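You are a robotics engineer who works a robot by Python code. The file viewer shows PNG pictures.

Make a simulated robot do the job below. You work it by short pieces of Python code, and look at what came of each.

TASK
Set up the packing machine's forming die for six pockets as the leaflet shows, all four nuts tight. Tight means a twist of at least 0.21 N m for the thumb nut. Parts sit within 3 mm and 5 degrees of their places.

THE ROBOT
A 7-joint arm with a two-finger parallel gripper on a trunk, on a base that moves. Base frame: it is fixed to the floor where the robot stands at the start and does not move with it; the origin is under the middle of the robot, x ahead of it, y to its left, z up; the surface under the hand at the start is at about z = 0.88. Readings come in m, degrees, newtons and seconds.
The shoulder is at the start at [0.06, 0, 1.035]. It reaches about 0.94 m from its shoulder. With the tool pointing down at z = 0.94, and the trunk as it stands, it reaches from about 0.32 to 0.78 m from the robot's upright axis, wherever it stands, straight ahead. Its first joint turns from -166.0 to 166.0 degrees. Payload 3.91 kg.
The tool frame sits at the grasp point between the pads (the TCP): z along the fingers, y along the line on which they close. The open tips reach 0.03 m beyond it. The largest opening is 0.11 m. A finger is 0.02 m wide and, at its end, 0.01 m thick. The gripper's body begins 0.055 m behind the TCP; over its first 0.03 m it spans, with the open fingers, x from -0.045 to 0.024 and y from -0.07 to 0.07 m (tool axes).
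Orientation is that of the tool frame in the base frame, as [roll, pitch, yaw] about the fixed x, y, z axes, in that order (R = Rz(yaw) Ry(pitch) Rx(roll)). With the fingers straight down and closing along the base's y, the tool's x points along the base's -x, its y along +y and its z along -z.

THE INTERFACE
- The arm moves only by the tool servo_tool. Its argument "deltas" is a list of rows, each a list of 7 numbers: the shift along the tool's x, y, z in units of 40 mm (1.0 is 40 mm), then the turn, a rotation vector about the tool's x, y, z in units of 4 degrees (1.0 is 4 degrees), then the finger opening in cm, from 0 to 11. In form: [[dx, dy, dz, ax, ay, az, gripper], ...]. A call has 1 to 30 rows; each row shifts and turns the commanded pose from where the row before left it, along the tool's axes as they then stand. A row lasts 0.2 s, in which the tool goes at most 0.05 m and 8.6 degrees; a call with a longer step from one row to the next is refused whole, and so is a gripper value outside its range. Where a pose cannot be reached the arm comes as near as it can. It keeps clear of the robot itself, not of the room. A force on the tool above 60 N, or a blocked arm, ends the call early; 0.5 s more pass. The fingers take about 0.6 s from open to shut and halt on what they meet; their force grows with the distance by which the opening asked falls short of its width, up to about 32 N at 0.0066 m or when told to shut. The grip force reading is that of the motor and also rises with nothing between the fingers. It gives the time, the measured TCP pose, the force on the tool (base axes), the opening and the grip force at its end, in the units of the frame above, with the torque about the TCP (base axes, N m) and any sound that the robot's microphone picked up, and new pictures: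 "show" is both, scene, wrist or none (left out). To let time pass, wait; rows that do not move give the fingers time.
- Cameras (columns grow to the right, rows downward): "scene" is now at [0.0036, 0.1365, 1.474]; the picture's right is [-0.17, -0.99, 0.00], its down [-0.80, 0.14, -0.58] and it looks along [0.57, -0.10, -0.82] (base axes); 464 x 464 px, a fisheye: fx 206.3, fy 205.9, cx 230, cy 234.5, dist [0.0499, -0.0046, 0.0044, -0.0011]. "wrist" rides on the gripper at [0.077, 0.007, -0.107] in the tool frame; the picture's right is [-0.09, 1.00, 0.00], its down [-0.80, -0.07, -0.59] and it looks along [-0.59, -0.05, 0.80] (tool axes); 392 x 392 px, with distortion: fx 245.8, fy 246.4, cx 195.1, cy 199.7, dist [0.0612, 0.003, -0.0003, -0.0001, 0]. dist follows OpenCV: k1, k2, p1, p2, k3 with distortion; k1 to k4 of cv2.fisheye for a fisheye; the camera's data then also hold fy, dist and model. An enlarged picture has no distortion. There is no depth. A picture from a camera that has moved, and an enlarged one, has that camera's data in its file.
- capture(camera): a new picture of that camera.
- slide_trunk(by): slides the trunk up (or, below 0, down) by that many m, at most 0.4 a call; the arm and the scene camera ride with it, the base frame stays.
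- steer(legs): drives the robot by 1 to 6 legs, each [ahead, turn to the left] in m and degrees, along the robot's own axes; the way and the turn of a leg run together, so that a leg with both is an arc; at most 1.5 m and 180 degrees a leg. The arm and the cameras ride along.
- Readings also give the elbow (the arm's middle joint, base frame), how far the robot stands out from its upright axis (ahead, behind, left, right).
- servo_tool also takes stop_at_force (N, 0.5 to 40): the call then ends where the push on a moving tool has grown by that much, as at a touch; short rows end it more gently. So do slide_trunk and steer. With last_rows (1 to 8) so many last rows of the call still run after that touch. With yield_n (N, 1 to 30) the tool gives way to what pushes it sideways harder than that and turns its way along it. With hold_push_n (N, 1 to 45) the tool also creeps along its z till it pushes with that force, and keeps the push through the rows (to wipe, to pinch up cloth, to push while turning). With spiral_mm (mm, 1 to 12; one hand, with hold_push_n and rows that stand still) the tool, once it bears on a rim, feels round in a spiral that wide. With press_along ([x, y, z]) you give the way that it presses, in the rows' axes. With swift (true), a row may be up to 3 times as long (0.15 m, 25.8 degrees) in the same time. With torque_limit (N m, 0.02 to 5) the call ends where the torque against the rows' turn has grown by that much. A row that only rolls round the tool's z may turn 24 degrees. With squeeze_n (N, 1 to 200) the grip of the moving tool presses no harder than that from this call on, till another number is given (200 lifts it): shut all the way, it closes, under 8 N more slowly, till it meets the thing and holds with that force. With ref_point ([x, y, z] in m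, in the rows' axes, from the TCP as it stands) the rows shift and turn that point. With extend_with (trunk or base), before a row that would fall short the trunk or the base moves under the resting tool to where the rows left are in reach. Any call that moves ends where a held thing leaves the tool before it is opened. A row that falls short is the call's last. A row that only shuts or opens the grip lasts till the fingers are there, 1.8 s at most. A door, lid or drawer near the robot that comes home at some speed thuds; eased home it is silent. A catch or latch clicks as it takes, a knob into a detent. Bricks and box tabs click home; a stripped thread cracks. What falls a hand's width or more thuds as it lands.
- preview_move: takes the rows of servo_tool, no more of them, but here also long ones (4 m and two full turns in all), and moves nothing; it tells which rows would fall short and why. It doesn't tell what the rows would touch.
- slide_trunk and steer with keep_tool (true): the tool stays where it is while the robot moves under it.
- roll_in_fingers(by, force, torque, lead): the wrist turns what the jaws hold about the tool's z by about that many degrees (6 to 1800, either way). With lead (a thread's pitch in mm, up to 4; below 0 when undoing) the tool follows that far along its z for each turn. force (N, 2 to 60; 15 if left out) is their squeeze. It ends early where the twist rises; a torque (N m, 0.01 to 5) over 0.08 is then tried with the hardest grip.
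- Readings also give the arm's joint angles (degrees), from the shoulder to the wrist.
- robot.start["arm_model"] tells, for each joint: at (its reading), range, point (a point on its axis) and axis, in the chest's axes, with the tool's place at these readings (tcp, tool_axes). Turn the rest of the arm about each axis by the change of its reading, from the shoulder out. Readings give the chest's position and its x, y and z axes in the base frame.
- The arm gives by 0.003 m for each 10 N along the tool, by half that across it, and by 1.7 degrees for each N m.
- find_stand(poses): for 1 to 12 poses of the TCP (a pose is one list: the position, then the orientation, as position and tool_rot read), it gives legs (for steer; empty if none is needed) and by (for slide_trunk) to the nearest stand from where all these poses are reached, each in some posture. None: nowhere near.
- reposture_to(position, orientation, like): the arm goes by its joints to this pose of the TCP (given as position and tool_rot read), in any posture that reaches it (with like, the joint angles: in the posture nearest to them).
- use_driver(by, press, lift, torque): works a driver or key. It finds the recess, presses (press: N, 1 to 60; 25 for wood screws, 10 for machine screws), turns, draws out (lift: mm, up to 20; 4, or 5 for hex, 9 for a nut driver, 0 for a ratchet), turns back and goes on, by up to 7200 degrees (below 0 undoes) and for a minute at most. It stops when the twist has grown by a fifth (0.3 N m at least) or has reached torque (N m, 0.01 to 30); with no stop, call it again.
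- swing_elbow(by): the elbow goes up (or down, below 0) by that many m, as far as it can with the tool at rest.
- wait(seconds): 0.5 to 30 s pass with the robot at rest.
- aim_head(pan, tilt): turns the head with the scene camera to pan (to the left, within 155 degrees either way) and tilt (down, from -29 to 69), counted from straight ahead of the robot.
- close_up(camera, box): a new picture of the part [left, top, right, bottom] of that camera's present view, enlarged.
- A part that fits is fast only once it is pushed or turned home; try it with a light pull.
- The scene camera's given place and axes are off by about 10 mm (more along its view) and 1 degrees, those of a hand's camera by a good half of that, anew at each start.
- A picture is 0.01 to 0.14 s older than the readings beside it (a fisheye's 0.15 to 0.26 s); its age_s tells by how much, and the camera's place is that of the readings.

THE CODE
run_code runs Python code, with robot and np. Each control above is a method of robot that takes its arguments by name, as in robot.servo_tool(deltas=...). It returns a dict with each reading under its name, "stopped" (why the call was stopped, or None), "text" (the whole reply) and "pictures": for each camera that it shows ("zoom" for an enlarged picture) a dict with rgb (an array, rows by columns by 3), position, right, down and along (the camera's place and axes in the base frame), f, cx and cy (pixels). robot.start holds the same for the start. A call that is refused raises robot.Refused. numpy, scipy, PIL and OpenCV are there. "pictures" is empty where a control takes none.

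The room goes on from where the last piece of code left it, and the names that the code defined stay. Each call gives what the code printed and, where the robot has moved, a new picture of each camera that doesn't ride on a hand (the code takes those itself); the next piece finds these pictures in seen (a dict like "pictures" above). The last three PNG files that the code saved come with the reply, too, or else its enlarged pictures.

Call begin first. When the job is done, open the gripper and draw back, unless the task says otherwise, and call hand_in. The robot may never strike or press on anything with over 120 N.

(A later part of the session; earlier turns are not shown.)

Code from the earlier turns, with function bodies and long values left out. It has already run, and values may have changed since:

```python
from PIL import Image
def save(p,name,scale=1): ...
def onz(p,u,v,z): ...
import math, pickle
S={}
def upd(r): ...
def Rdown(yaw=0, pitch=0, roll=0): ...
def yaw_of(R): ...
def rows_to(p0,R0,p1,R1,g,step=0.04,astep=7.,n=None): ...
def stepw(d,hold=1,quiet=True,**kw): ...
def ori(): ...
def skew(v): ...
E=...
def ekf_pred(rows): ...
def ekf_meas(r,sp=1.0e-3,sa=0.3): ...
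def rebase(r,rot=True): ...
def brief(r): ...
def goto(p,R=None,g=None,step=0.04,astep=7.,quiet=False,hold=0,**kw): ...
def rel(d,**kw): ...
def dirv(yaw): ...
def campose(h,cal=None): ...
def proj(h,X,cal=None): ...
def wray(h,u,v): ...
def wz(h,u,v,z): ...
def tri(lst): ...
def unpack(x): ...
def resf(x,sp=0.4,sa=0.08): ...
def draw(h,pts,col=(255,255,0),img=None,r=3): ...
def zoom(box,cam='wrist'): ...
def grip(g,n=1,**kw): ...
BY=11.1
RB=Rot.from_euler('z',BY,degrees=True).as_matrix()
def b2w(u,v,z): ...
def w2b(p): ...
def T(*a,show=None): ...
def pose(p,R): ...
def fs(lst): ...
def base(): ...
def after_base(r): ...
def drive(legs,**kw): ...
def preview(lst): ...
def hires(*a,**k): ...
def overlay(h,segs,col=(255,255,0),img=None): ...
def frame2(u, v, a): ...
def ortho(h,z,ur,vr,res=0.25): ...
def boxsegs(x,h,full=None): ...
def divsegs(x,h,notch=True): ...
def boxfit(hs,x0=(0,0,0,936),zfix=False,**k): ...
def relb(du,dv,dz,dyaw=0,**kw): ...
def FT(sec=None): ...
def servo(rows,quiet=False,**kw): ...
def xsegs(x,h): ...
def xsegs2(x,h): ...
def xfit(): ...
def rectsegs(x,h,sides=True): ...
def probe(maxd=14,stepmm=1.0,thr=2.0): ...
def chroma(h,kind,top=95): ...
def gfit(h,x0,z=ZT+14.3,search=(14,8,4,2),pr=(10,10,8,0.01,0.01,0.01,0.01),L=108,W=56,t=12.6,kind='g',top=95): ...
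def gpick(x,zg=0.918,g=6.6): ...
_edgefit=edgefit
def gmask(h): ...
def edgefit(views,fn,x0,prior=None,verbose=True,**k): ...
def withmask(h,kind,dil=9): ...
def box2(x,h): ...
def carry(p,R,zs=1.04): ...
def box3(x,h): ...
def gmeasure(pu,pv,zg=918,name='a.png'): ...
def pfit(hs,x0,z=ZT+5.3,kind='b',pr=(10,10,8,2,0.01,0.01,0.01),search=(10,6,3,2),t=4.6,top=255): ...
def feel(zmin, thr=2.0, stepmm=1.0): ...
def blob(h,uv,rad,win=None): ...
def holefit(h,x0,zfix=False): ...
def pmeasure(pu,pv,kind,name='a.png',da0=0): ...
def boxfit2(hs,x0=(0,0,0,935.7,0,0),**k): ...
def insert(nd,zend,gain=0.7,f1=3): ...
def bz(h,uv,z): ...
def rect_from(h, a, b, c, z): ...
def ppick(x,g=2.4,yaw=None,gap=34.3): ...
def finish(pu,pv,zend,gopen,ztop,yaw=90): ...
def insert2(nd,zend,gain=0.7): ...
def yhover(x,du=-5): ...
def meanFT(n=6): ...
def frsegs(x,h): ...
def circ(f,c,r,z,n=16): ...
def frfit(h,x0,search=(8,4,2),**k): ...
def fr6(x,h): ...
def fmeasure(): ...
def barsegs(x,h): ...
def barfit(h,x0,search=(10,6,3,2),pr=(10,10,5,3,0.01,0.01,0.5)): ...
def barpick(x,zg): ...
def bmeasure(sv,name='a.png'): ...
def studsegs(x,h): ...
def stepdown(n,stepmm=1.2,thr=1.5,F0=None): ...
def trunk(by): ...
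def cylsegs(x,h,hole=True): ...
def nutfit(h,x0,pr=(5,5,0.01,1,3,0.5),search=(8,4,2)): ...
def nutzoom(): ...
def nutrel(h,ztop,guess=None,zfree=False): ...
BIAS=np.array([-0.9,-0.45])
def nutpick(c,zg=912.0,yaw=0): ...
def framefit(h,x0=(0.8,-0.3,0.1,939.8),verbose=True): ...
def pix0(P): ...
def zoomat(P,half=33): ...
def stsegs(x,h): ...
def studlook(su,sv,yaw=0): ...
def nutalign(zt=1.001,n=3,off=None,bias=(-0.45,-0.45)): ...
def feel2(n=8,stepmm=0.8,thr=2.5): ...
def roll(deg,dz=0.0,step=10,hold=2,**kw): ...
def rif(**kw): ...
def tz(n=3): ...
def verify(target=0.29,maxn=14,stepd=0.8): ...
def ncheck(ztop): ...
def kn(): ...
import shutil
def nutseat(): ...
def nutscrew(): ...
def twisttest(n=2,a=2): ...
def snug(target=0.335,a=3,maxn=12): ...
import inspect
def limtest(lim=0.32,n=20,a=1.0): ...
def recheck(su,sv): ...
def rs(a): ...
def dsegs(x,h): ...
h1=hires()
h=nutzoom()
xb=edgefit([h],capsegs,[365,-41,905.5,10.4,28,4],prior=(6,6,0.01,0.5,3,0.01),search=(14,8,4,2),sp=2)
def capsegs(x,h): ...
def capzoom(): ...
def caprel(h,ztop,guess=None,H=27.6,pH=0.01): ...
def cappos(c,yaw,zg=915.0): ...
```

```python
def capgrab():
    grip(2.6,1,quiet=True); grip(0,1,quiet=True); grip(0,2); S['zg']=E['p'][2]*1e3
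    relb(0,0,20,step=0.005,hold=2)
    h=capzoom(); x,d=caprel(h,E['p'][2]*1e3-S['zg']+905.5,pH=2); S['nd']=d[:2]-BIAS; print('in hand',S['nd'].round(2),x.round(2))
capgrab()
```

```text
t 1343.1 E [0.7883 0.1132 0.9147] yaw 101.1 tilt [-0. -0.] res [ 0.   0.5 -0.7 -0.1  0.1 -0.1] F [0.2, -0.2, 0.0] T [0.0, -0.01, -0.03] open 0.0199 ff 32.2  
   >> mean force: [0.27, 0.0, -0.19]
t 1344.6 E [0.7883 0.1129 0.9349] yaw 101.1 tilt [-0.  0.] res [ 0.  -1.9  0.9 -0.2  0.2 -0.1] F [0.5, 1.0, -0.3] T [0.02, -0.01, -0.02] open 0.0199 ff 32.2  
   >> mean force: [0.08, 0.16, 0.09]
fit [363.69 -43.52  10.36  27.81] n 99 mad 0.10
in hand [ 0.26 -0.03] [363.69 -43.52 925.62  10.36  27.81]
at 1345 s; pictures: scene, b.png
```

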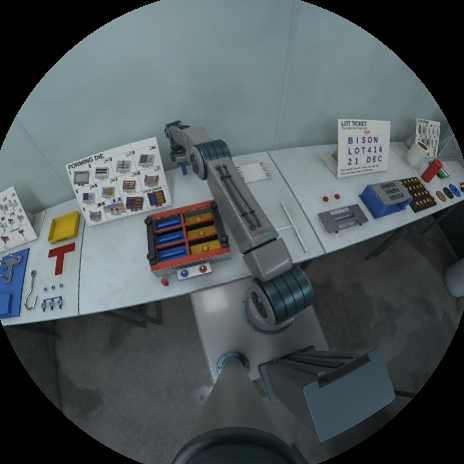

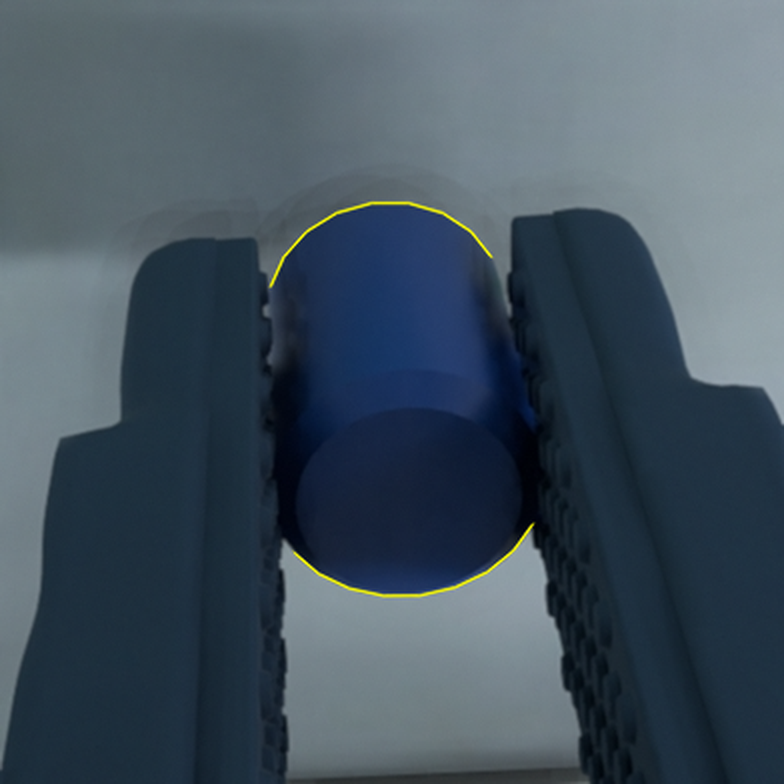

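```python
goto(b2w(0.33,-0.07,0.99),Rdown(BY+90),step=0.02,quiet=True)
goto(b2w(0.2,-0.08,1.06),Rdown(BY+90),step=0.03,quiet=True)
goto(b2w(0.05,-0.09,1.13),Rdown(BY),step=0.03,astep=6,hold=2)
trunk(-0.09)
r=drive([[-0.07,0]]); print(r['text'])
print(w2b(E['p']), yaw_of(E['R']))
z=robot.close_up(camera='scene',box=[65,105,185,215]); Image.fromarray(z['pictures']['zoom']['rgb']).resize((928,850),Image.LANCZOS).save('a.png')
```

```text
t 1351.0 E [0.4898 0.0079 1.1302] yaw 11.1 tilt [0.1 0. ] res [-0.3  0.8  0.8 -0.3  0.   0.1] F [0.0, 0.5, -0.4] T [-0.02, 0.02, -0.02] open 0.0199 ff 32.4  
   >> mean force: [-0.13, -0.26, -0.01]
chest [0.0751, -0.1821, 1.0342]
t 1352.7 E [0.4897 0.0078 1.0402] yaw 11.1 tilt [0. 0.] res [-0.6 -0.7  0.5 -0.2 -0.1  0.2] F [0.6, -0.7, 0.3] T [-0.02, -0.05, -0.02] open 0.0199 ff 32.5  
base [ 0.0023 -0.1958] 11.1 box frame [-0.4675 -0.1958] 0.0
t 1353.9 E [ 0.4196 -0.0058  1.0414] yaw 11.4 tilt [0.3 0. ] res [0. 0. 0. 0. 0. 0.] F [0.2, -0.3, -0.4] T [-0.02, -0.05, 0.04] open 0.0199 ff 31.9  
t: 1353.9
position: [0.4196, -0.0058, 1.0414]
tool_rot: [-179.7, 0.0, -168.6]
contact_force: [0.2, -0.3, -0.4]
torque: [-0.02, -0.05, 0.04]
opening: 0.0199
finger_force: 31.9
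joint angles: [-22.4, 7.5, -7.3, 116.0, 0.9, 56.8, 14.5]
elbow: [0.1368, -0.1411, 1.4065]
trunk travel left (down, up): [-0.479, 0.131]
robot x, y, heading: [0.0023, -0.1958, 11.1]
stands out: [0.496, 0.251, 0.258, 0.258]
chest position: [0.003, -0.1957, 1.034]
chest axes: [[0.9813, 0.1926, 0.0003], [-0.1926, 0.9813, -0.0001], [-0.0003, 0.0, 1.0]]
head pan, tilt: [-15.1, 60.1]
[-0.0215 -0.0897  1.0414] 11.400000000000011
at 1354 s; pictures: scene, a.png
```

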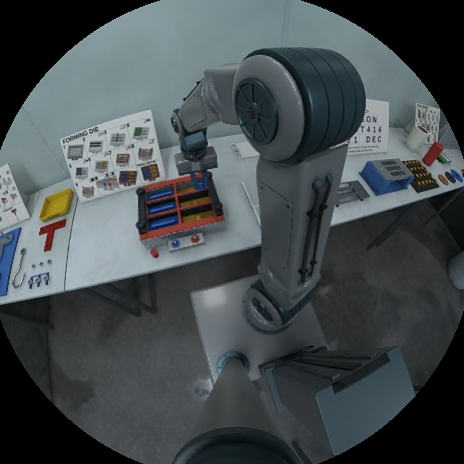

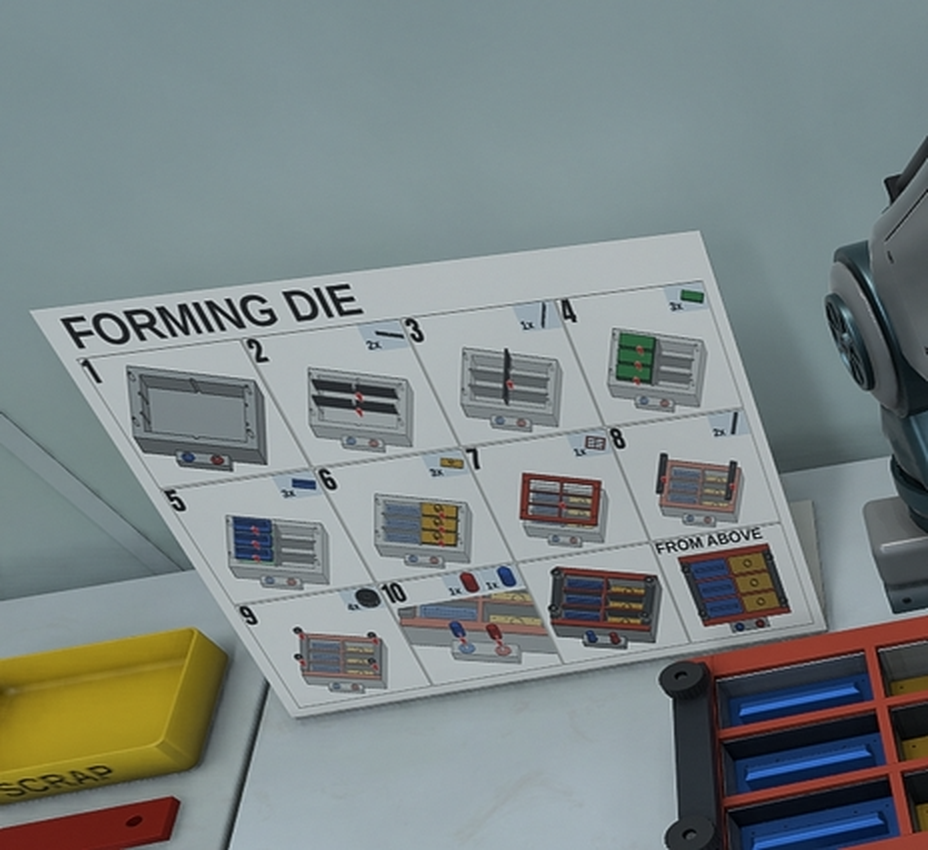

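```python
goto(b2w(-0.141,0.033,1.035),Rdown(BY),step=0.02,quiet=True)
goto(b2w(-0.141,0.033,0.992),Rdown(BY),step=0.01,hold=3,stop_at_force=4)
h=hires(); save(h,'a.png'); xf_=framefit(h)
def nipfit(v0,z0=899.5,g=None):
    hz=zoomat(b2w(-0.138,v0*1e-3,0.906)); hz['open']=0.2
    g=[-138,v0] if g is None else g
    xd=edgefit([hz],dsegs,[g[0],g[1],z0,14.1],prior=(6,6,0.01,0.5),search=(30,18,8,4,2),sp=3)
    xt=edgefit([hz],stsegs,[xd[0],xd[1],z0+14,2.8,4.5],prior=(0.3,0.3,2,0.5,0.3),search=(8,5,3),sp=2)
    Image.fromarray(overlay(hz,dsegs(xd,hz)+stsegs(xt,hz))).resize((784,784),Image.LANCZOS).save('b.png')
    return xd,xt
xd,xt=nipfit(33,z0=xf_[3]-40.7); print(xd,xt)
```

```text
t 1358.6 E [0.2786 0.0915 0.9915] yaw 11.1 tilt [ 0. -0.] res [-0.2 -0.2 -1.2  0.1  0.4  0.2] F [-0.2, 0.3, 0.0] T [-0.01, 0.02, -0.01] open 0.0199 ff 31.9  
   >> mean force: [0.05, -0.15, -0.35]
fit [  1.4   -0.45  -0.06 940.4 ] n 283 mad 0.41
fit [-138.07   32.4    14.18] n 131 mad 0.82
fit [-138.04   32.49  915.09    3.71    4.24] n 66 mad 0.76
[-138.0662   32.3964  899.7038   14.1824] [-138.0401   32.4924  915.0912    3.7106    4.2376]
at 1359 s; pictures: scene, a.png, b.png
```

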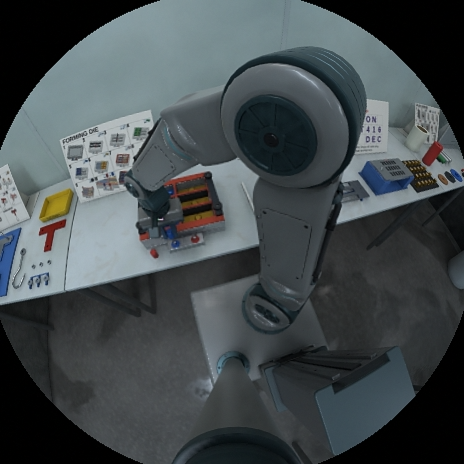

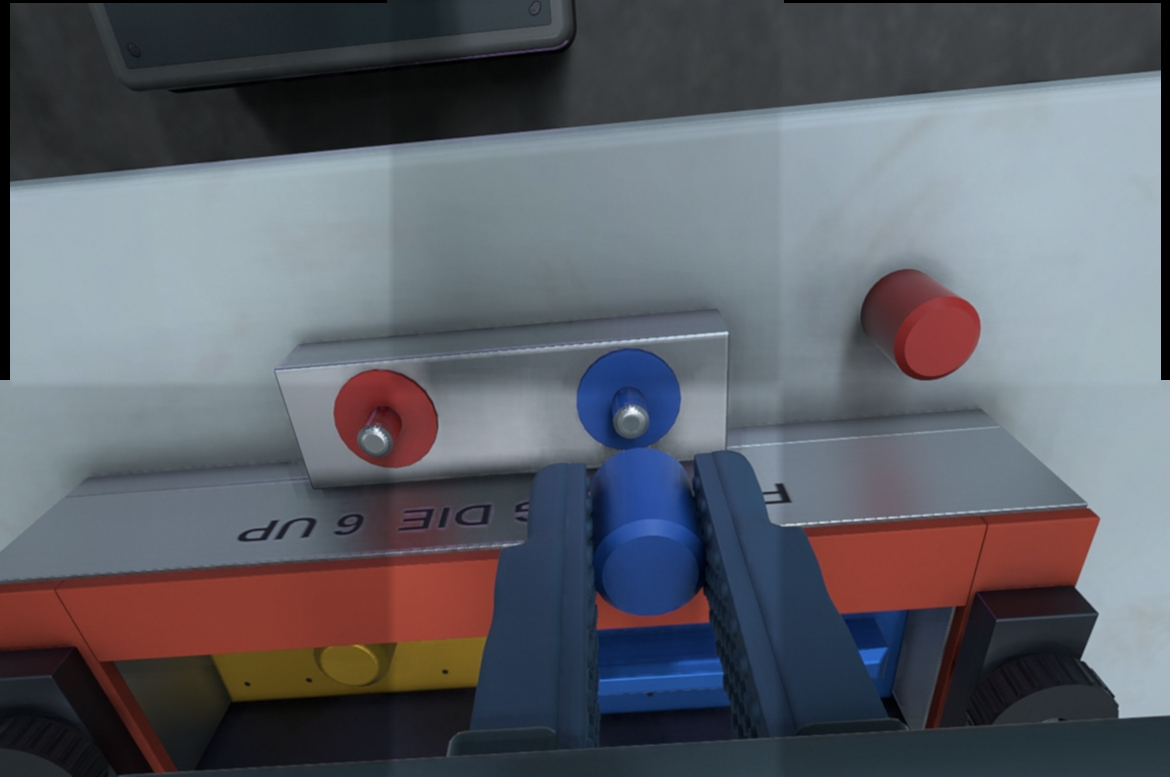

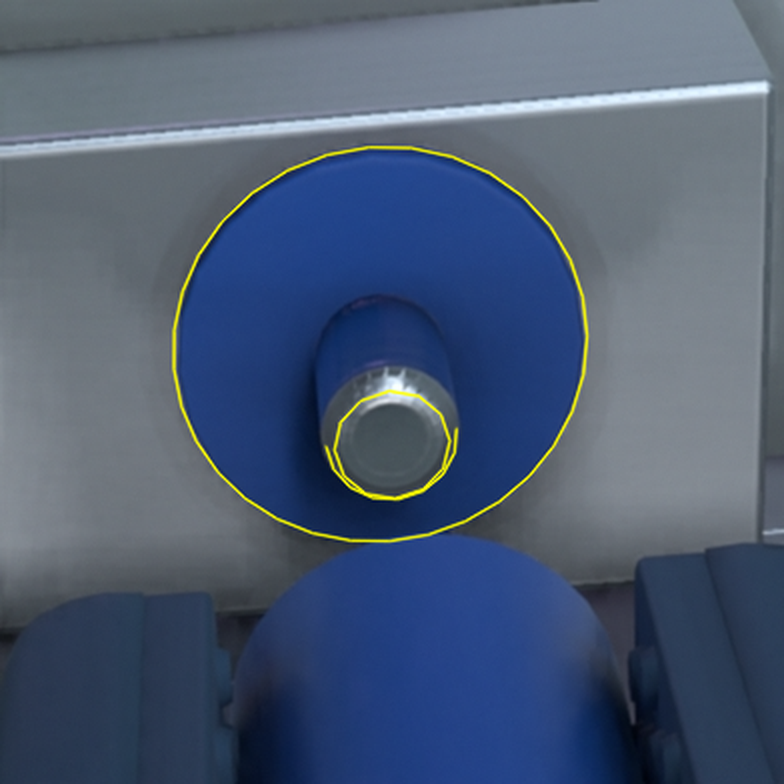

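```python
def nearsegs(x,h):
    f=frame2(x[0],x[1],0); o=w2b(campose(h)[0])*1e3; a0=math.atan2(x[1]-o[1],x[0]-o[0])+math.pi
    P=[f(x[3]*math.cos(t),x[3]*math.sin(t),x[2]) for t in np.linspace(a0-1.35,a0+1.35,15)]; return list(zip(P[:-1],P[1:]))
def capalign(xd,zt=0.959,n=3,bias=(-0.7,-0.45)):
    def target(st): return b2w(st[0]*1e-3,st[1]*1e-3,zt)-E['R'][:,:2]@(np.array(bias)+S['nd'])*1e-3
    p=target(xd); q=p.copy(); q[2]=E['p'][2]; goto(q,step=0.004,quiet=True)
    goto(p,step=0.005,hold=2,quiet=True,stop_at_force=3)
    for i in range(n):
        hz=zoomat(b2w(xd[0]*1e-3,xd[1]*1e-3,0.906),half=40); hz['open']=0.2
        x=edgefit([hz],nearsegs,xd,prior=(4,4,0.01,0.01),search=(14,8,4,2),sp=3)
        e=target(x)-E['p']; e[2]=0; print('err',(e@RB*1e3).round(2)[:2])
        if np.linalg.norm(e)<0.0004 or i==n-1: break
        goto(E['p']+e*0.6,hold=2,quiet=True)
    Image.fromarray(overlay(hz,nearsegs(x,hz))).resize((784,784),Image.LANCZOS).save('b.png')
capalign(xd)
```

```text
fit [-139.03   33.17] n 54 mad 0.49
err [-0.74  0.99]
fit [-139.56   33.52] n 54 mad 0.55
err [-0.82  0.75]
fit [-139.26   32.85] n 54 mad 0.55
err [-0.05 -0.26]
at 1363 s; pictures: scene, b.png
```

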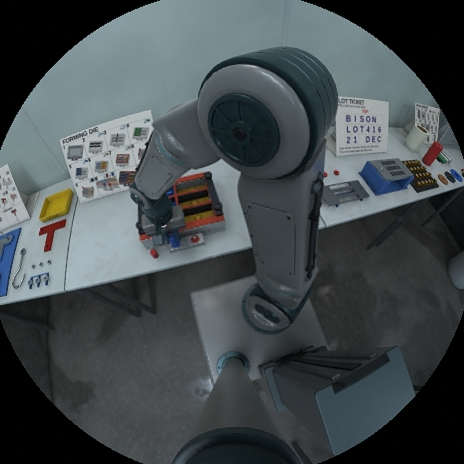

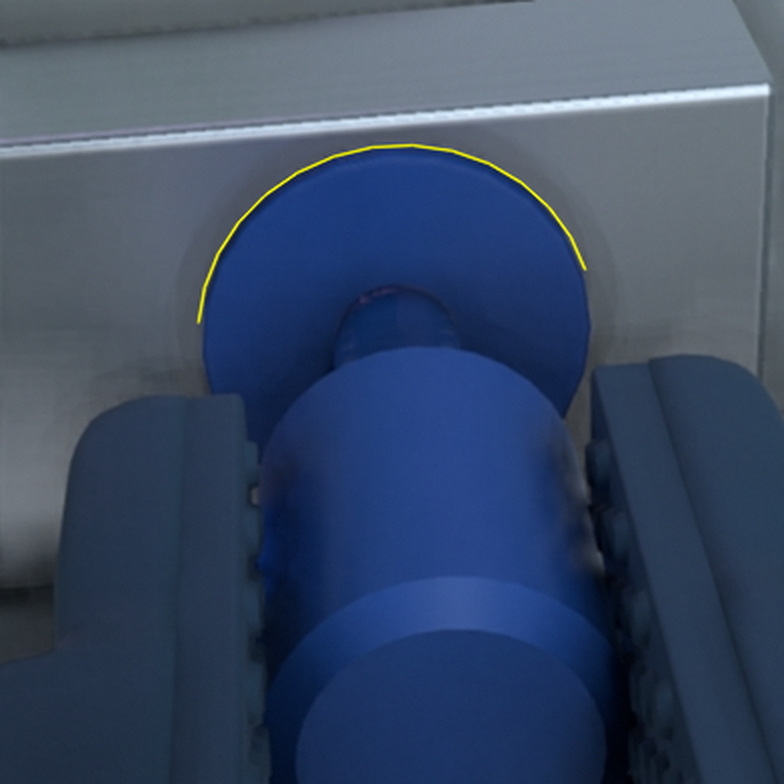

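```python
def capdown(fmax=4,zmin=934,step=1.0,F0=None):
    if F0 is None: F0=np.array(upd(robot.wait(seconds=0.6))['mean force'])
    S['F0']=F0
    for it in range(40):
        r=S['r']; F=(np.array(r['mean force'])-F0)@RB; z=E['p'][2]*1e3
        print('%.1f'%z,F.round(1),end=' | ')
        if 'sound' in r['text']: print([l for l in r['text'].split('\n') if 'sound' in l])
        if F[2]>fmax or z<zmin or np.linalg.norm(F[:2])>8: break
        l=np.clip(F[:2]*0.12,-0.4,0.4) if np.linalg.norm(F[:2])>1.2 else np.zeros(2)
        relb(l[0],l[1],-step,hold=3,quiet=True)
    print()
    hz=capzoom(); Image.fromarray(hz['rgb']).resize((784,784),Image.LANCZOS).save('b.png')
capdown()
```

```text
959.5 [0. 0. 0.] | 958.5 [-0.5  0.3  0. ] | 957.5 [ 0.2  0.2 -0.3] | 956.6 [-0.  -0.2  0.2] | 955.7 [-0. -0.  0.] | 954.7 [ 0.2  0.5 -0.1] | 953.6 [ 0.1  0.3 -0.1] | 952.6 [-0.  -0.1 -0.2] | 951.6 [0.4 0.1 0.1] | 950.7 [ 0.1 -0.3  0.6] | 949.7 [-2.1 -0.1  3. ] | 948.7 [-0.5 -1.1  5. ] |
at 1373 s; pictures: scene, b.png
```

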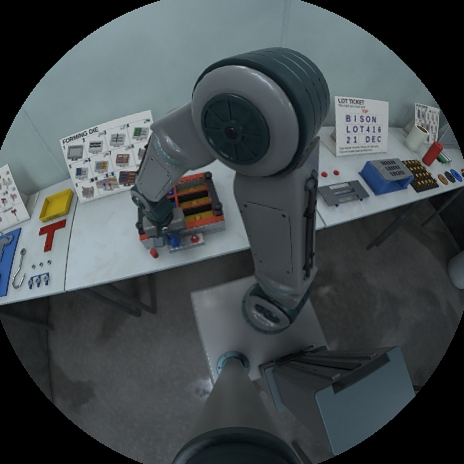

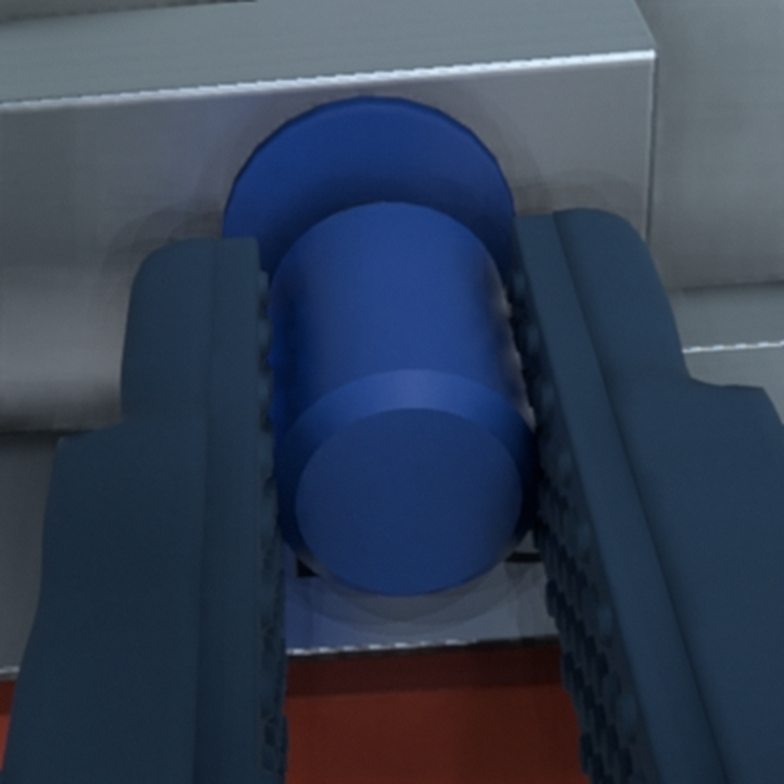

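```python
capdown(fmax=12,F0=S['F0'])
```

```text
948.7 [-0.5 -1.1  5. ] | 947.7 [-0.5 -0.7  3.5] | 946.7 [ 0.  -0.5 -0. ] | 945.6 [-0.2 -0.5  0.2] | 944.6 [-1.4 -0.8  0.2] | 943.6 [-1.6 -1.5  0.5] | 942.6 [-0.  -0.2  0.4] | 941.5 [ 0.1 -0.9 -0.2] | 940.4 [-0.1 -0.8  0.1] | 939.4 [ 0.1 -0.7  0.8] | 938.4 [ 0.1 -0.5  0.5] | 937.5 [0.3 0.7 3.2] | 936.5 [ 0.2 -0.8  5.7] | 935.5 [-0.5 -0.5  5.6] | 934.5 [ 0.4 -1.3 10.3] | 933.5 [-0.2 -1.2 10.9] |
at 1387 s; pictures: scene, b.png
```

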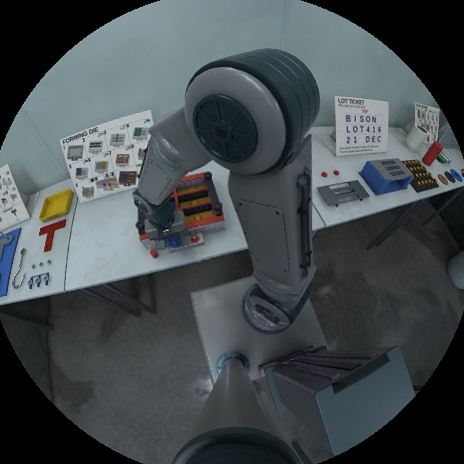

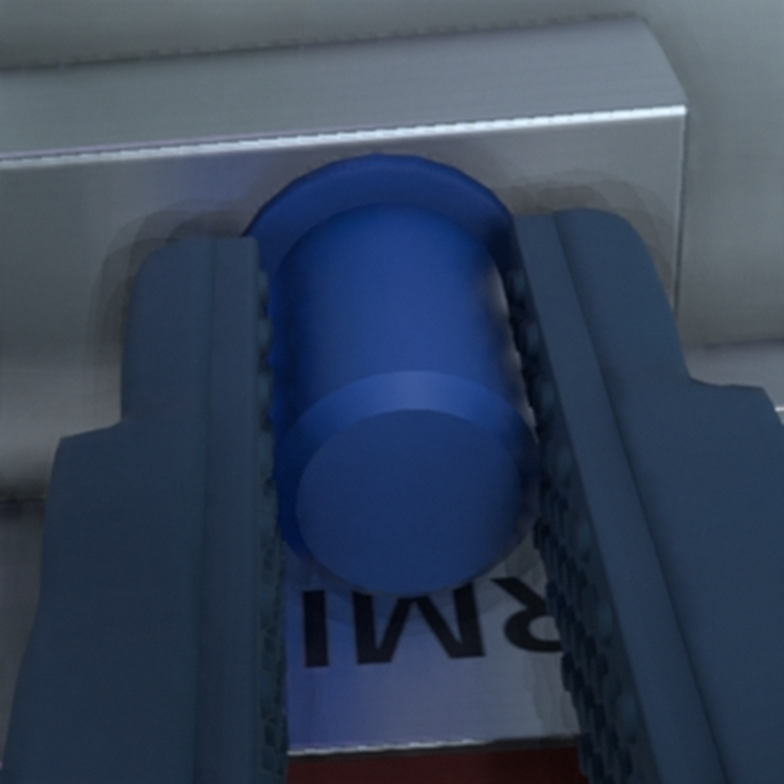

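```python
def capgap():
    h=capzoom(); x,d=caprel(h,h['tp'][2]*1e3-S['zg']+905.5,pH=0.01)
    def sg(y,h): return nearsegs([x[0],x[1],y[0],13.95],h)[2:-2]
    y=edgefit([h],sg,[x[2]-29.5],prior=[10],search=(18,10,5,2.5),sp=2,verbose=False)
    Image.fromarray(overlay(h,capsegs(x,h)+sg(y,h))).resize((784,784),Image.LANCZOS).save('b.png')
    print('cap bottom over collar %.2f'%(x[2]-29.0-y[0]),'in hand',(d[:2]-BIAS).round(2),'measured z',S['r']['position'][2])
capgap()
capdown(fmax=22,zmin=927,F0=S['F0'])
capgap()
```

```text
fit [-139.27   32.77   10.51] n 81 mad 0.14
cap bottom over collar 4.10 in hand [ 0.24 -0.06] measured z 0.9392
933.5 [-0.2 -1.2 10.9] | 932.5 [ 0.   0.6 13.7] | 931.5 [-0.3  0.9 16.4] | 930.5 [-0.7  0.9 18.6] | 929.5 [-1.   0.4 24.2] | 
fit [-139.31   32.63   10.53] n 92 mad 0.13
cap bottom over collar 5.73 in hand [ 0.26 -0.05] measured z 0.9392
at 1391 s; pictures: scene, b.png
```

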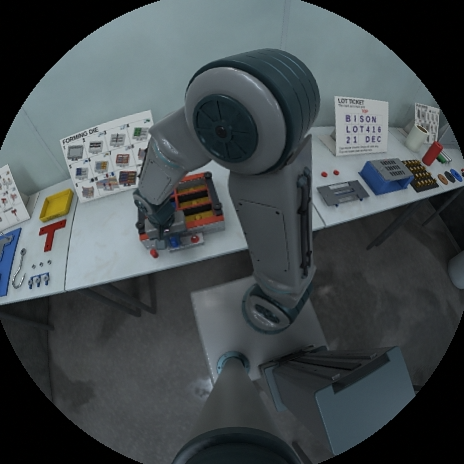

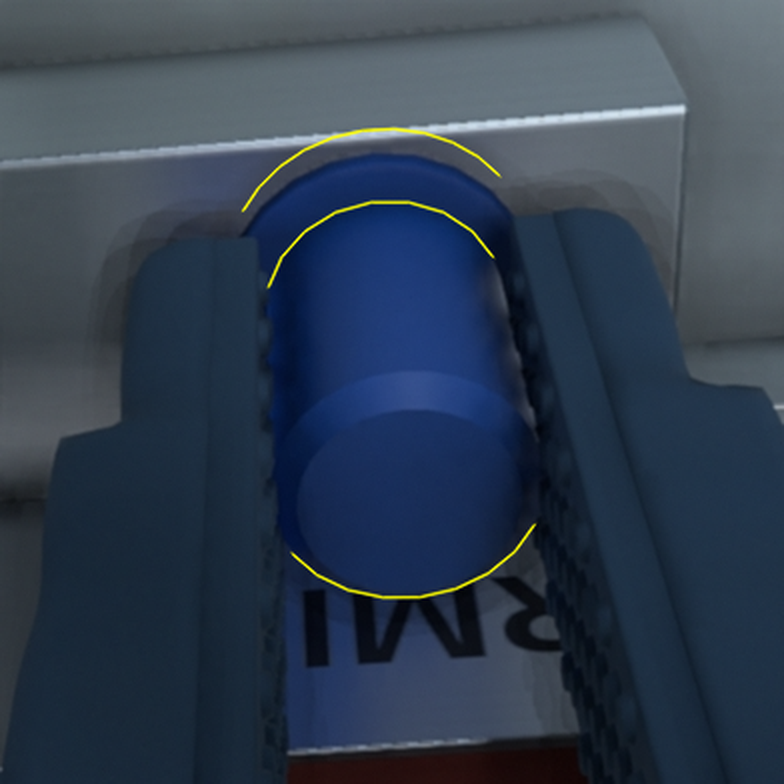

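```python
relb(0,0,8,step=0.002,hold=3)
for i in range(5):
    r=relb(0,0,1,hold=4,quiet=True); F=(np.array(r['mean force'])-S['F0'])@RB
    print('%.1f'%(E['p'][2]*1e3),r['position'][2],F.round(1),[l for l in r['text'].split('\n') if 'sound' in l])
    if F[2]<-3: break
hz=capzoom(); Image.fromarray(hz['rgb']).resize((784,784),Image.LANCZOS).save('b.png')
```

```text
t 1392.3 E [0.2797 0.0919 0.9375] yaw 11.2 tilt [-0.1 -0. ] res [ 0.3 -0.1  1.9  0.2 -0.2  0. ] F [-0.7, 2.4, 3.2] T [0.08, -0.07, -0.02] open 0.0199 ff 31.7  
   >> mean force: [0.02, 2.17, 2.78]
938.5 0.9394 [0.1 0.1 0.4] []
939.5 0.9394 [-2.6  0.  -2.6] []
940.5 0.9394 [-2.3  2.2 -5.4] []
at 1396 s; pictures: scene, b.png
```

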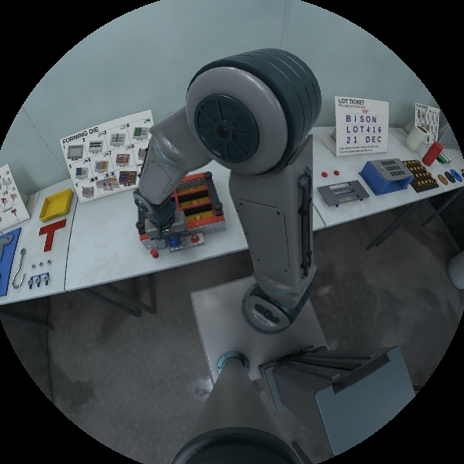

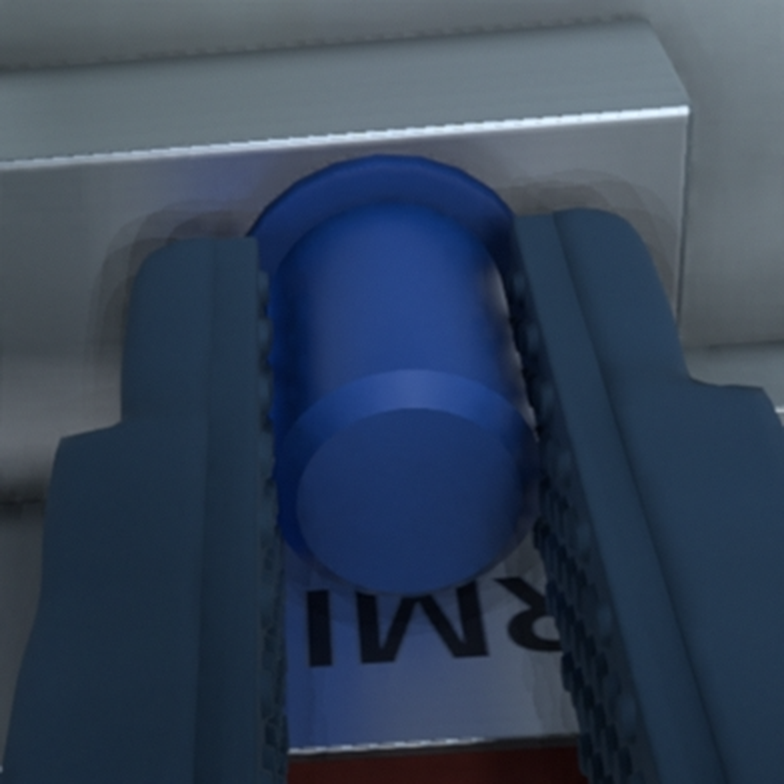

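```python
relb(0,0,-5,step=0.002,hold=3)
relb(0,0,3.2,step=0.002,hold=2)
grip(3.8,3)
relb(0,0,45,step=0.008,hold=2)
save(hires(),'a.png')
goto(b2w(-0.151,0.110,0.985),Rdown(BY),step=0.015,hold=2,quiet=True)
goto(b2w(-0.151,0.110,0.958),Rdown(BY),step=0.008,hold=2,stop_at_force=3)
h=nutzoom(); h['open']=0.2
xr=edgefit([h],capsegs,[-150.5,110,905.5,10.3,27.6],prior=(6,6,0.01,0.5,3),search=(14,8,4,2),sp=2)
Image.fromarray(overlay(h,capsegs(xr,h))).resize((784,784),Image.LANCZOS).save('b.png'); print(S['r']['joint angles'])
```

```text
t 1396.9 E [0.2797 0.0919 0.9355] yaw 11.2 tilt [-0.1 -0. ] res [ 0.4 -0.   3.9 -0.1  0.1 -0.1] F [-4.5, -1.5, 8.4] T [0.1, 0.07, -0.05] open 0.0194 ff 31.3  
   >> mean force: [-3.41, -1.61, 8.17]
t 1397.8 E [0.2797 0.0919 0.9387] yaw 11.2 tilt [-0.1 -0. ] res [ 0.4  0.1  0.7 -0.2  0.1 -0.1] F [-0.3, -1.4, -0.3] T [0.14, 0.02, -0.03] open 0.0194 ff 31.8  
   >> mean force: [-0.81, -1.86, -0.06]
t 1398.8 E [0.2797 0.0919 0.9387] yaw 11.2 tilt [-0.1 -0. ] res [ 0.3 -0.4  0.6 -0.2  0.1 -0.1] F [0.1, -0.4, -0.1] T [-0.03, 0.02, 0.0] open 0.0375 ff 0.0  
   >> mean force: [-0.09, -0.38, -0.28]
t 1400.5 E [0.2798 0.0919 0.9838] yaw 11.2 tilt [-0.1 -0. ] res [ 1.2  0.7  1.  -0.2  0.1 -0.1] F [1.0, 0.2, 0.4] T [-0.02, 0.0, 0.02] open 0.0375 ff 0.1  
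   >> mean force: [-0.3, 0.17, 0.64]
t 1403.8 E [0.254  0.1652 0.958 ] yaw 11.1 tilt [ 0. -0.] res [-0.   0.2 -0.5 -0.1  0.1  0. ] F [-0.1, -1.3, 0.0] T [-0.01, 0.02, 0.0] open 0.0375 ff 0.1  
   >> mean force: [0.34, 0.22, -0.46]
fit [-150.78  110.57   10.41   27.63] n 48 mad 0.06
[-42.4, 14.6, 8.8, 122.5, -3.1, 43.1, 53.2]
at 1404 s; pictures: scene, a.png, b.png
```

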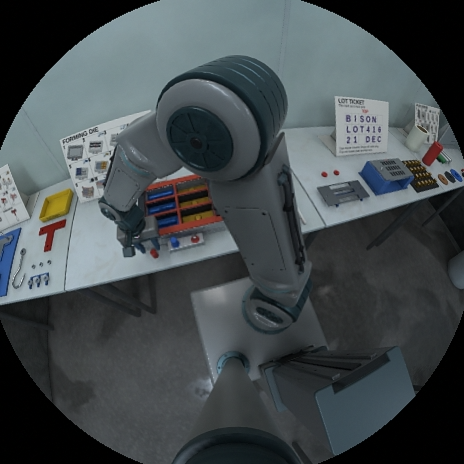

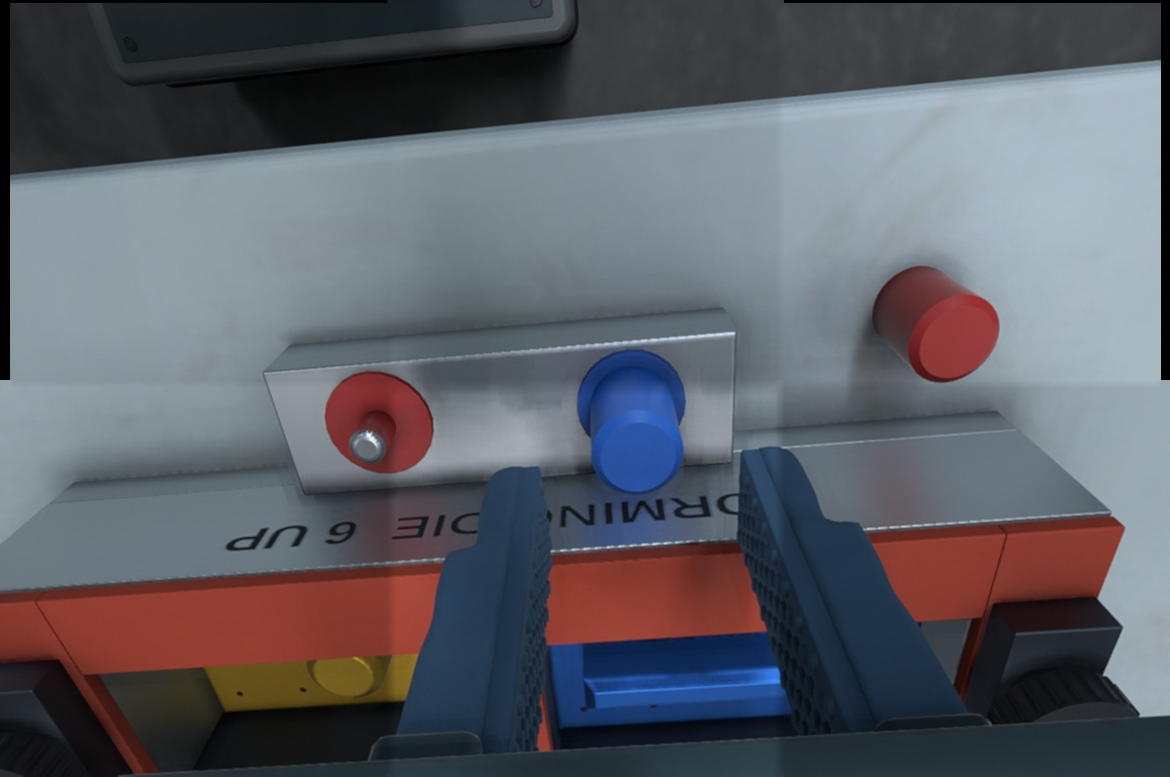

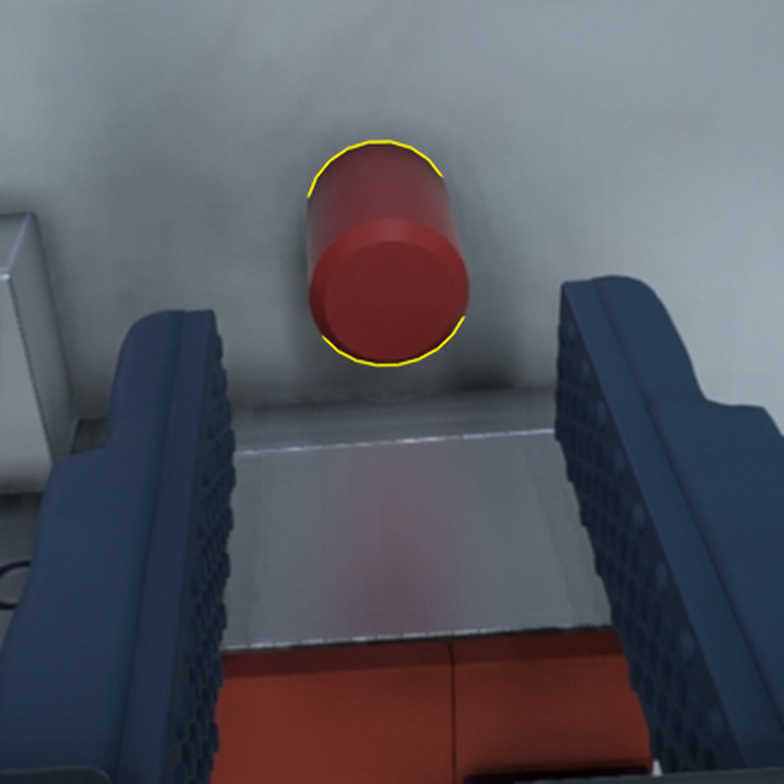

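```python
cappos(xr[:2],0)
if not S['r']['stopped'] and abs(E['p'][2]-0.915)<0.002: capgrab()
```

```text
t 1406.6 E [0.2534 0.1661 0.915 ] yaw 11.1 tilt [-0. -0.] res [ 1.1 -0.6  0.1 -0.1  0.1  0. ] F [-0.6, 0.1, 0.8] T [0.01, 0.02, -0.04] open 0.0375 ff 0.1  
   >> mean force: [-0.54, -0.34, 0.21]
fit [-151.86  110.45   10.4 ] n 93 mad 0.15
off centre [ 1.32 -0.06]
fit [-151.82  109.81   10.38] n 92 mad 0.15
off centre [ 0.42 -0.67]
fit [-151.73  110.16   10.39] n 94 mad 0.13
off centre [0.19 0.21]
t 1409.7 E [0.2525 0.1653 0.9149] yaw 11.0 tilt [ 0. -0.] res [ 1.9 -0.2 -0.4 -0.1  0.1  0.1] F [-0.3, 0.3, 0.9] T [0.01, 0.01, 0.02] open 0.0198 ff 32.1  
   >> mean force: [-0.18, 0.11, 0.21]
t 1411.2 E [0.2526 0.1654 0.935 ] yaw 11.0 tilt [ 0. -0.] res [ 0.8  0.2  0.9 -0.1  0.1  0.1] F [0.6, -0.6, -0.3] T [0.0, 0.01, -0.01] open 0.0198 ff 31.9  
   >> mean force: [-0.13, 0.31, 0.35]
fit [-151.56  109.9    10.33   27.92] n 97 mad 0.09
in hand [ 0.08 -0.05] [-151.56  109.9   925.57   10.33   27.92]
at 1411 s; pictures: scene, b.png
```

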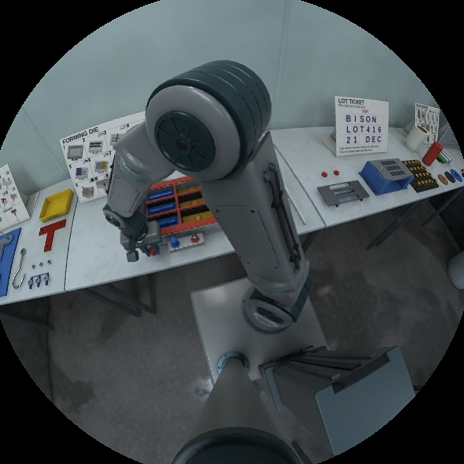

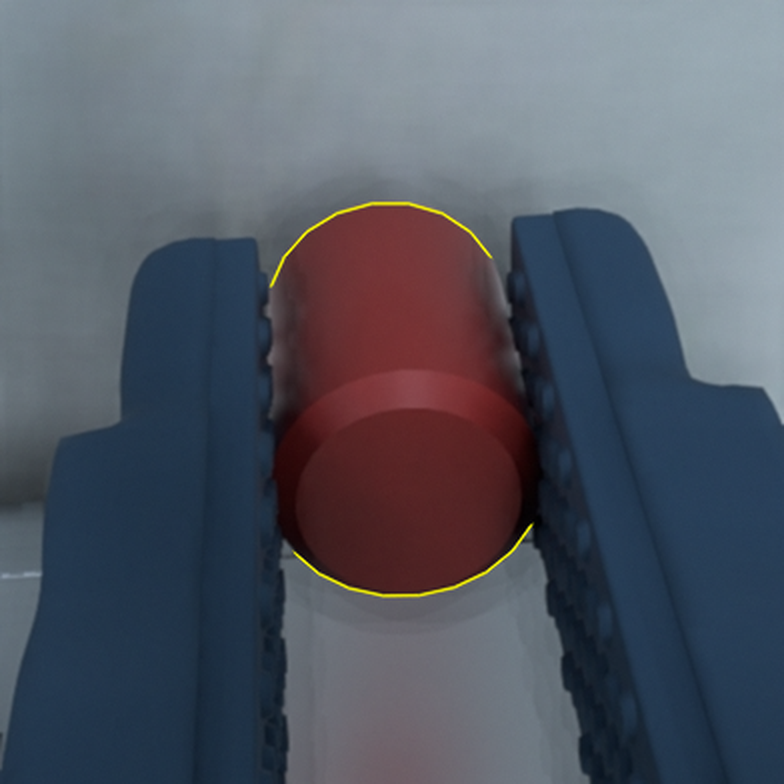

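```python
goto(b2w(-0.151,0.110,0.995),Rdown(BY),step=0.012,quiet=True)
goto(b2w(-0.141,-0.033,0.992),Rdown(BY),step=0.015,hold=3)
h=hires(); xf_=framefit(h)
xd,xt=nipfit(-33,z0=xf_[3]-40.7); print(xd,xt); shutil.copy('b.png','a.png')
if np.linalg.norm(xd[:2]-[-138.5,-33])<3: capalign(xd)
print(S['r']['joint angles'])
```

```text
t 1415.6 E [0.2912 0.0266 0.9921] yaw 11.1 tilt [ 0. -0.] res [-1.2 -1.7  0.8 -0.1  0.1  0. ] F [-0.2, 0.2, -0.6] T [0.01, 0.04, -0.03] open 0.0198 ff 32.0  
   >> mean force: [0.3, 0.05, 0.13]
fit [  1.07   1.09  -0.12 941.7 ] n 230 mad 0.24
fit [-138.32  -32.92   14.09] n 128 mad 0.79
fit [-138.28  -32.94  917.27    3.31    3.9 ] n 72 mad 1.10
[-138.3181  -32.9249  901.0041   14.0883] [-138.2804  -32.9392  917.2657    3.3054    3.9002]
fit [-139.25  -32.42] n 54 mad 0.48
err [-1.02  0.59]
fit [-138.93  -33.45] n 54 mad 0.49
err [-0.07 -0.76]
fit [-139.2   -32.98] n 54 mad 0.52
err [-0.35  0.14]
[-29.9, 3.7, 1.8, 137.2, -0.1, 39.2, 31.6]
at 1420 s; pictures: scene, a.png, b.png
```

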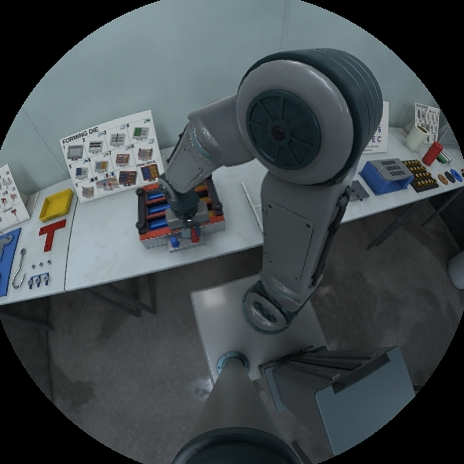

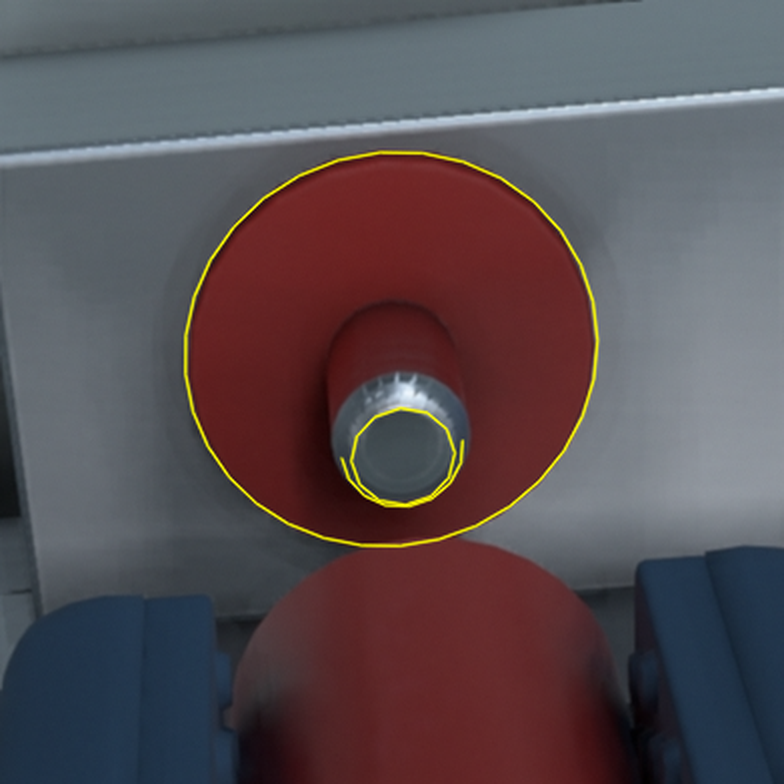

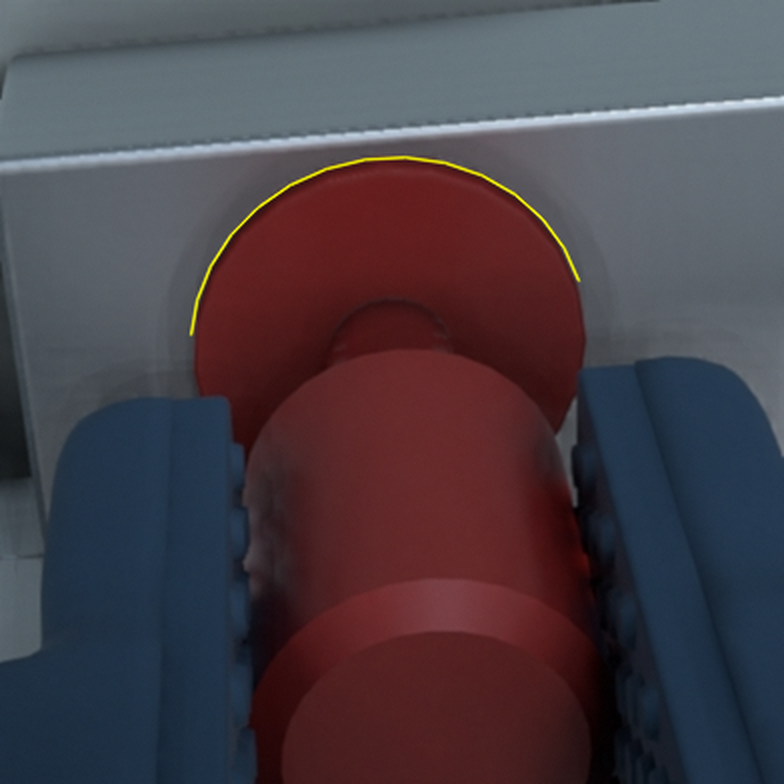

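```python
capdown(fmax=9)
```

```text
959.0 [0. 0. 0.] | 958.0 [0. 0. 0.] | 957.0 [-0.1  0.3 -0.2] | 956.0 [0.  0.2 0.2] | 955.1 [-0.1  0.2 -0.2] | 954.1 [-0.2  0.3  0.2] | 953.0 [-0.2 -0.   0.1] | 952.0 [ 0.2 -0.   0.1] | 951.1 [-0.5  0.1  0.9] | 950.2 [-1.   0.1  2.9] | 949.2 [-0.7  0.1  0.5] | 948.2 [-0.1  0.3  0.1] | 947.2 [-0.6  0.4  0.1] | 946.1 [-0.   0.5  0. ] | 945.2 [-2.4  0.6  0.4] | 944.2 [-0.5  0.2 -0.1] | 943.1 [-0.6  0.1  0.1] | 942.1 [-0.4  0.2  0. ] | 941.1 [-0.5  0.   0. ] | 940.1 [-0.2  0.2 -0.2] | 939.2 [0.2 0.6 0.6] | 938.2 [-0.5  0.1  3.7] | 937.2 [-0.4 -0.2  6.8] | 936.2 [-0.8  0.1  9.4] |
at 1441 s; pictures: scene, b.png
```

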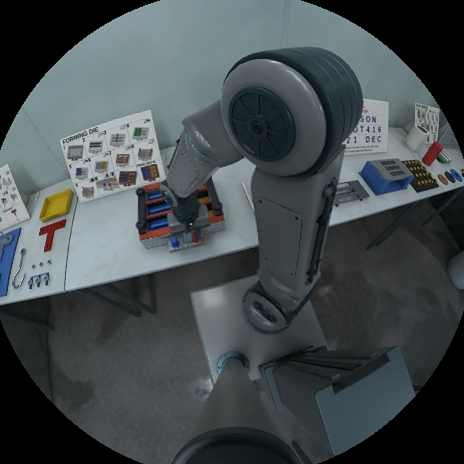

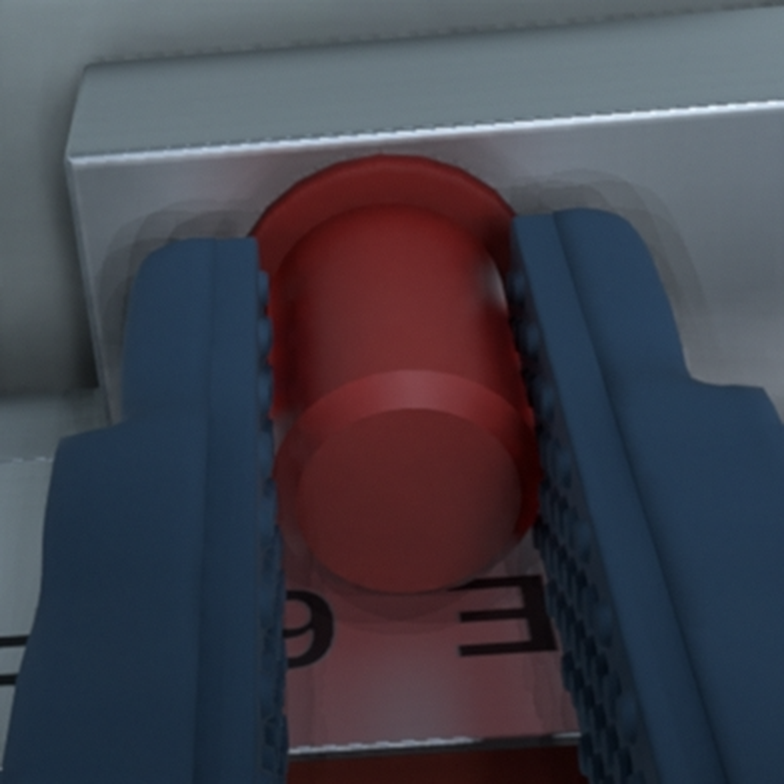

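```python
capdown(fmax=20,zmin=928,F0=S['F0']); print(S['r']['position'])
relb(0,0,938.2-E['p'][2]*1e3,step=0.002,hold=3)
for i in range(5):
    r=relb(0,0,0.8,hold=4,quiet=True); F=(np.array(r['mean force'])-S['F0'])@RB
    print('%.1f'%(E['p'][2]*1e3),r['position'][2],F.round(1),[l for l in r['text'].split('\n') if 'sound' in l])
    if F[2]<-3: break
hz=capzoom(); Image.fromarray(hz['rgb']).resize((784,784),Image.LANCZOS).save('b.png')
```

```text
936.2 [-0.8  0.1  9.4] | 935.2 [-0.9 -0.8 11.4] | 934.2 [-1.3 -0.9 14.6] | 933.2 [-1.2 -0.9 17.1] | 932.2 [-1.6 -1.2 20. ] | 
[0.2926, 0.0283, 0.9401]
t 1446.0 E [0.2921 0.0271 0.9382] yaw 11.0 tilt [ 0. -0.] res [ 0.3  1.4  2.   0.2 -0.1  0.1] F [-0.6, -0.7, 2.8] T [0.06, -0.04, -0.04] open 0.0198 ff 31.6  
   >> mean force: [-0.14, -0.26, 2.46]
939.0 0.9402 [-0.6 -0.4  3. ] []
939.8 0.9402 [-0.3 -0.3  0.3] []
940.6 0.9402 [-0.5 -0.2 -3.1] []
at 1449 s; pictures: scene, b.png
```

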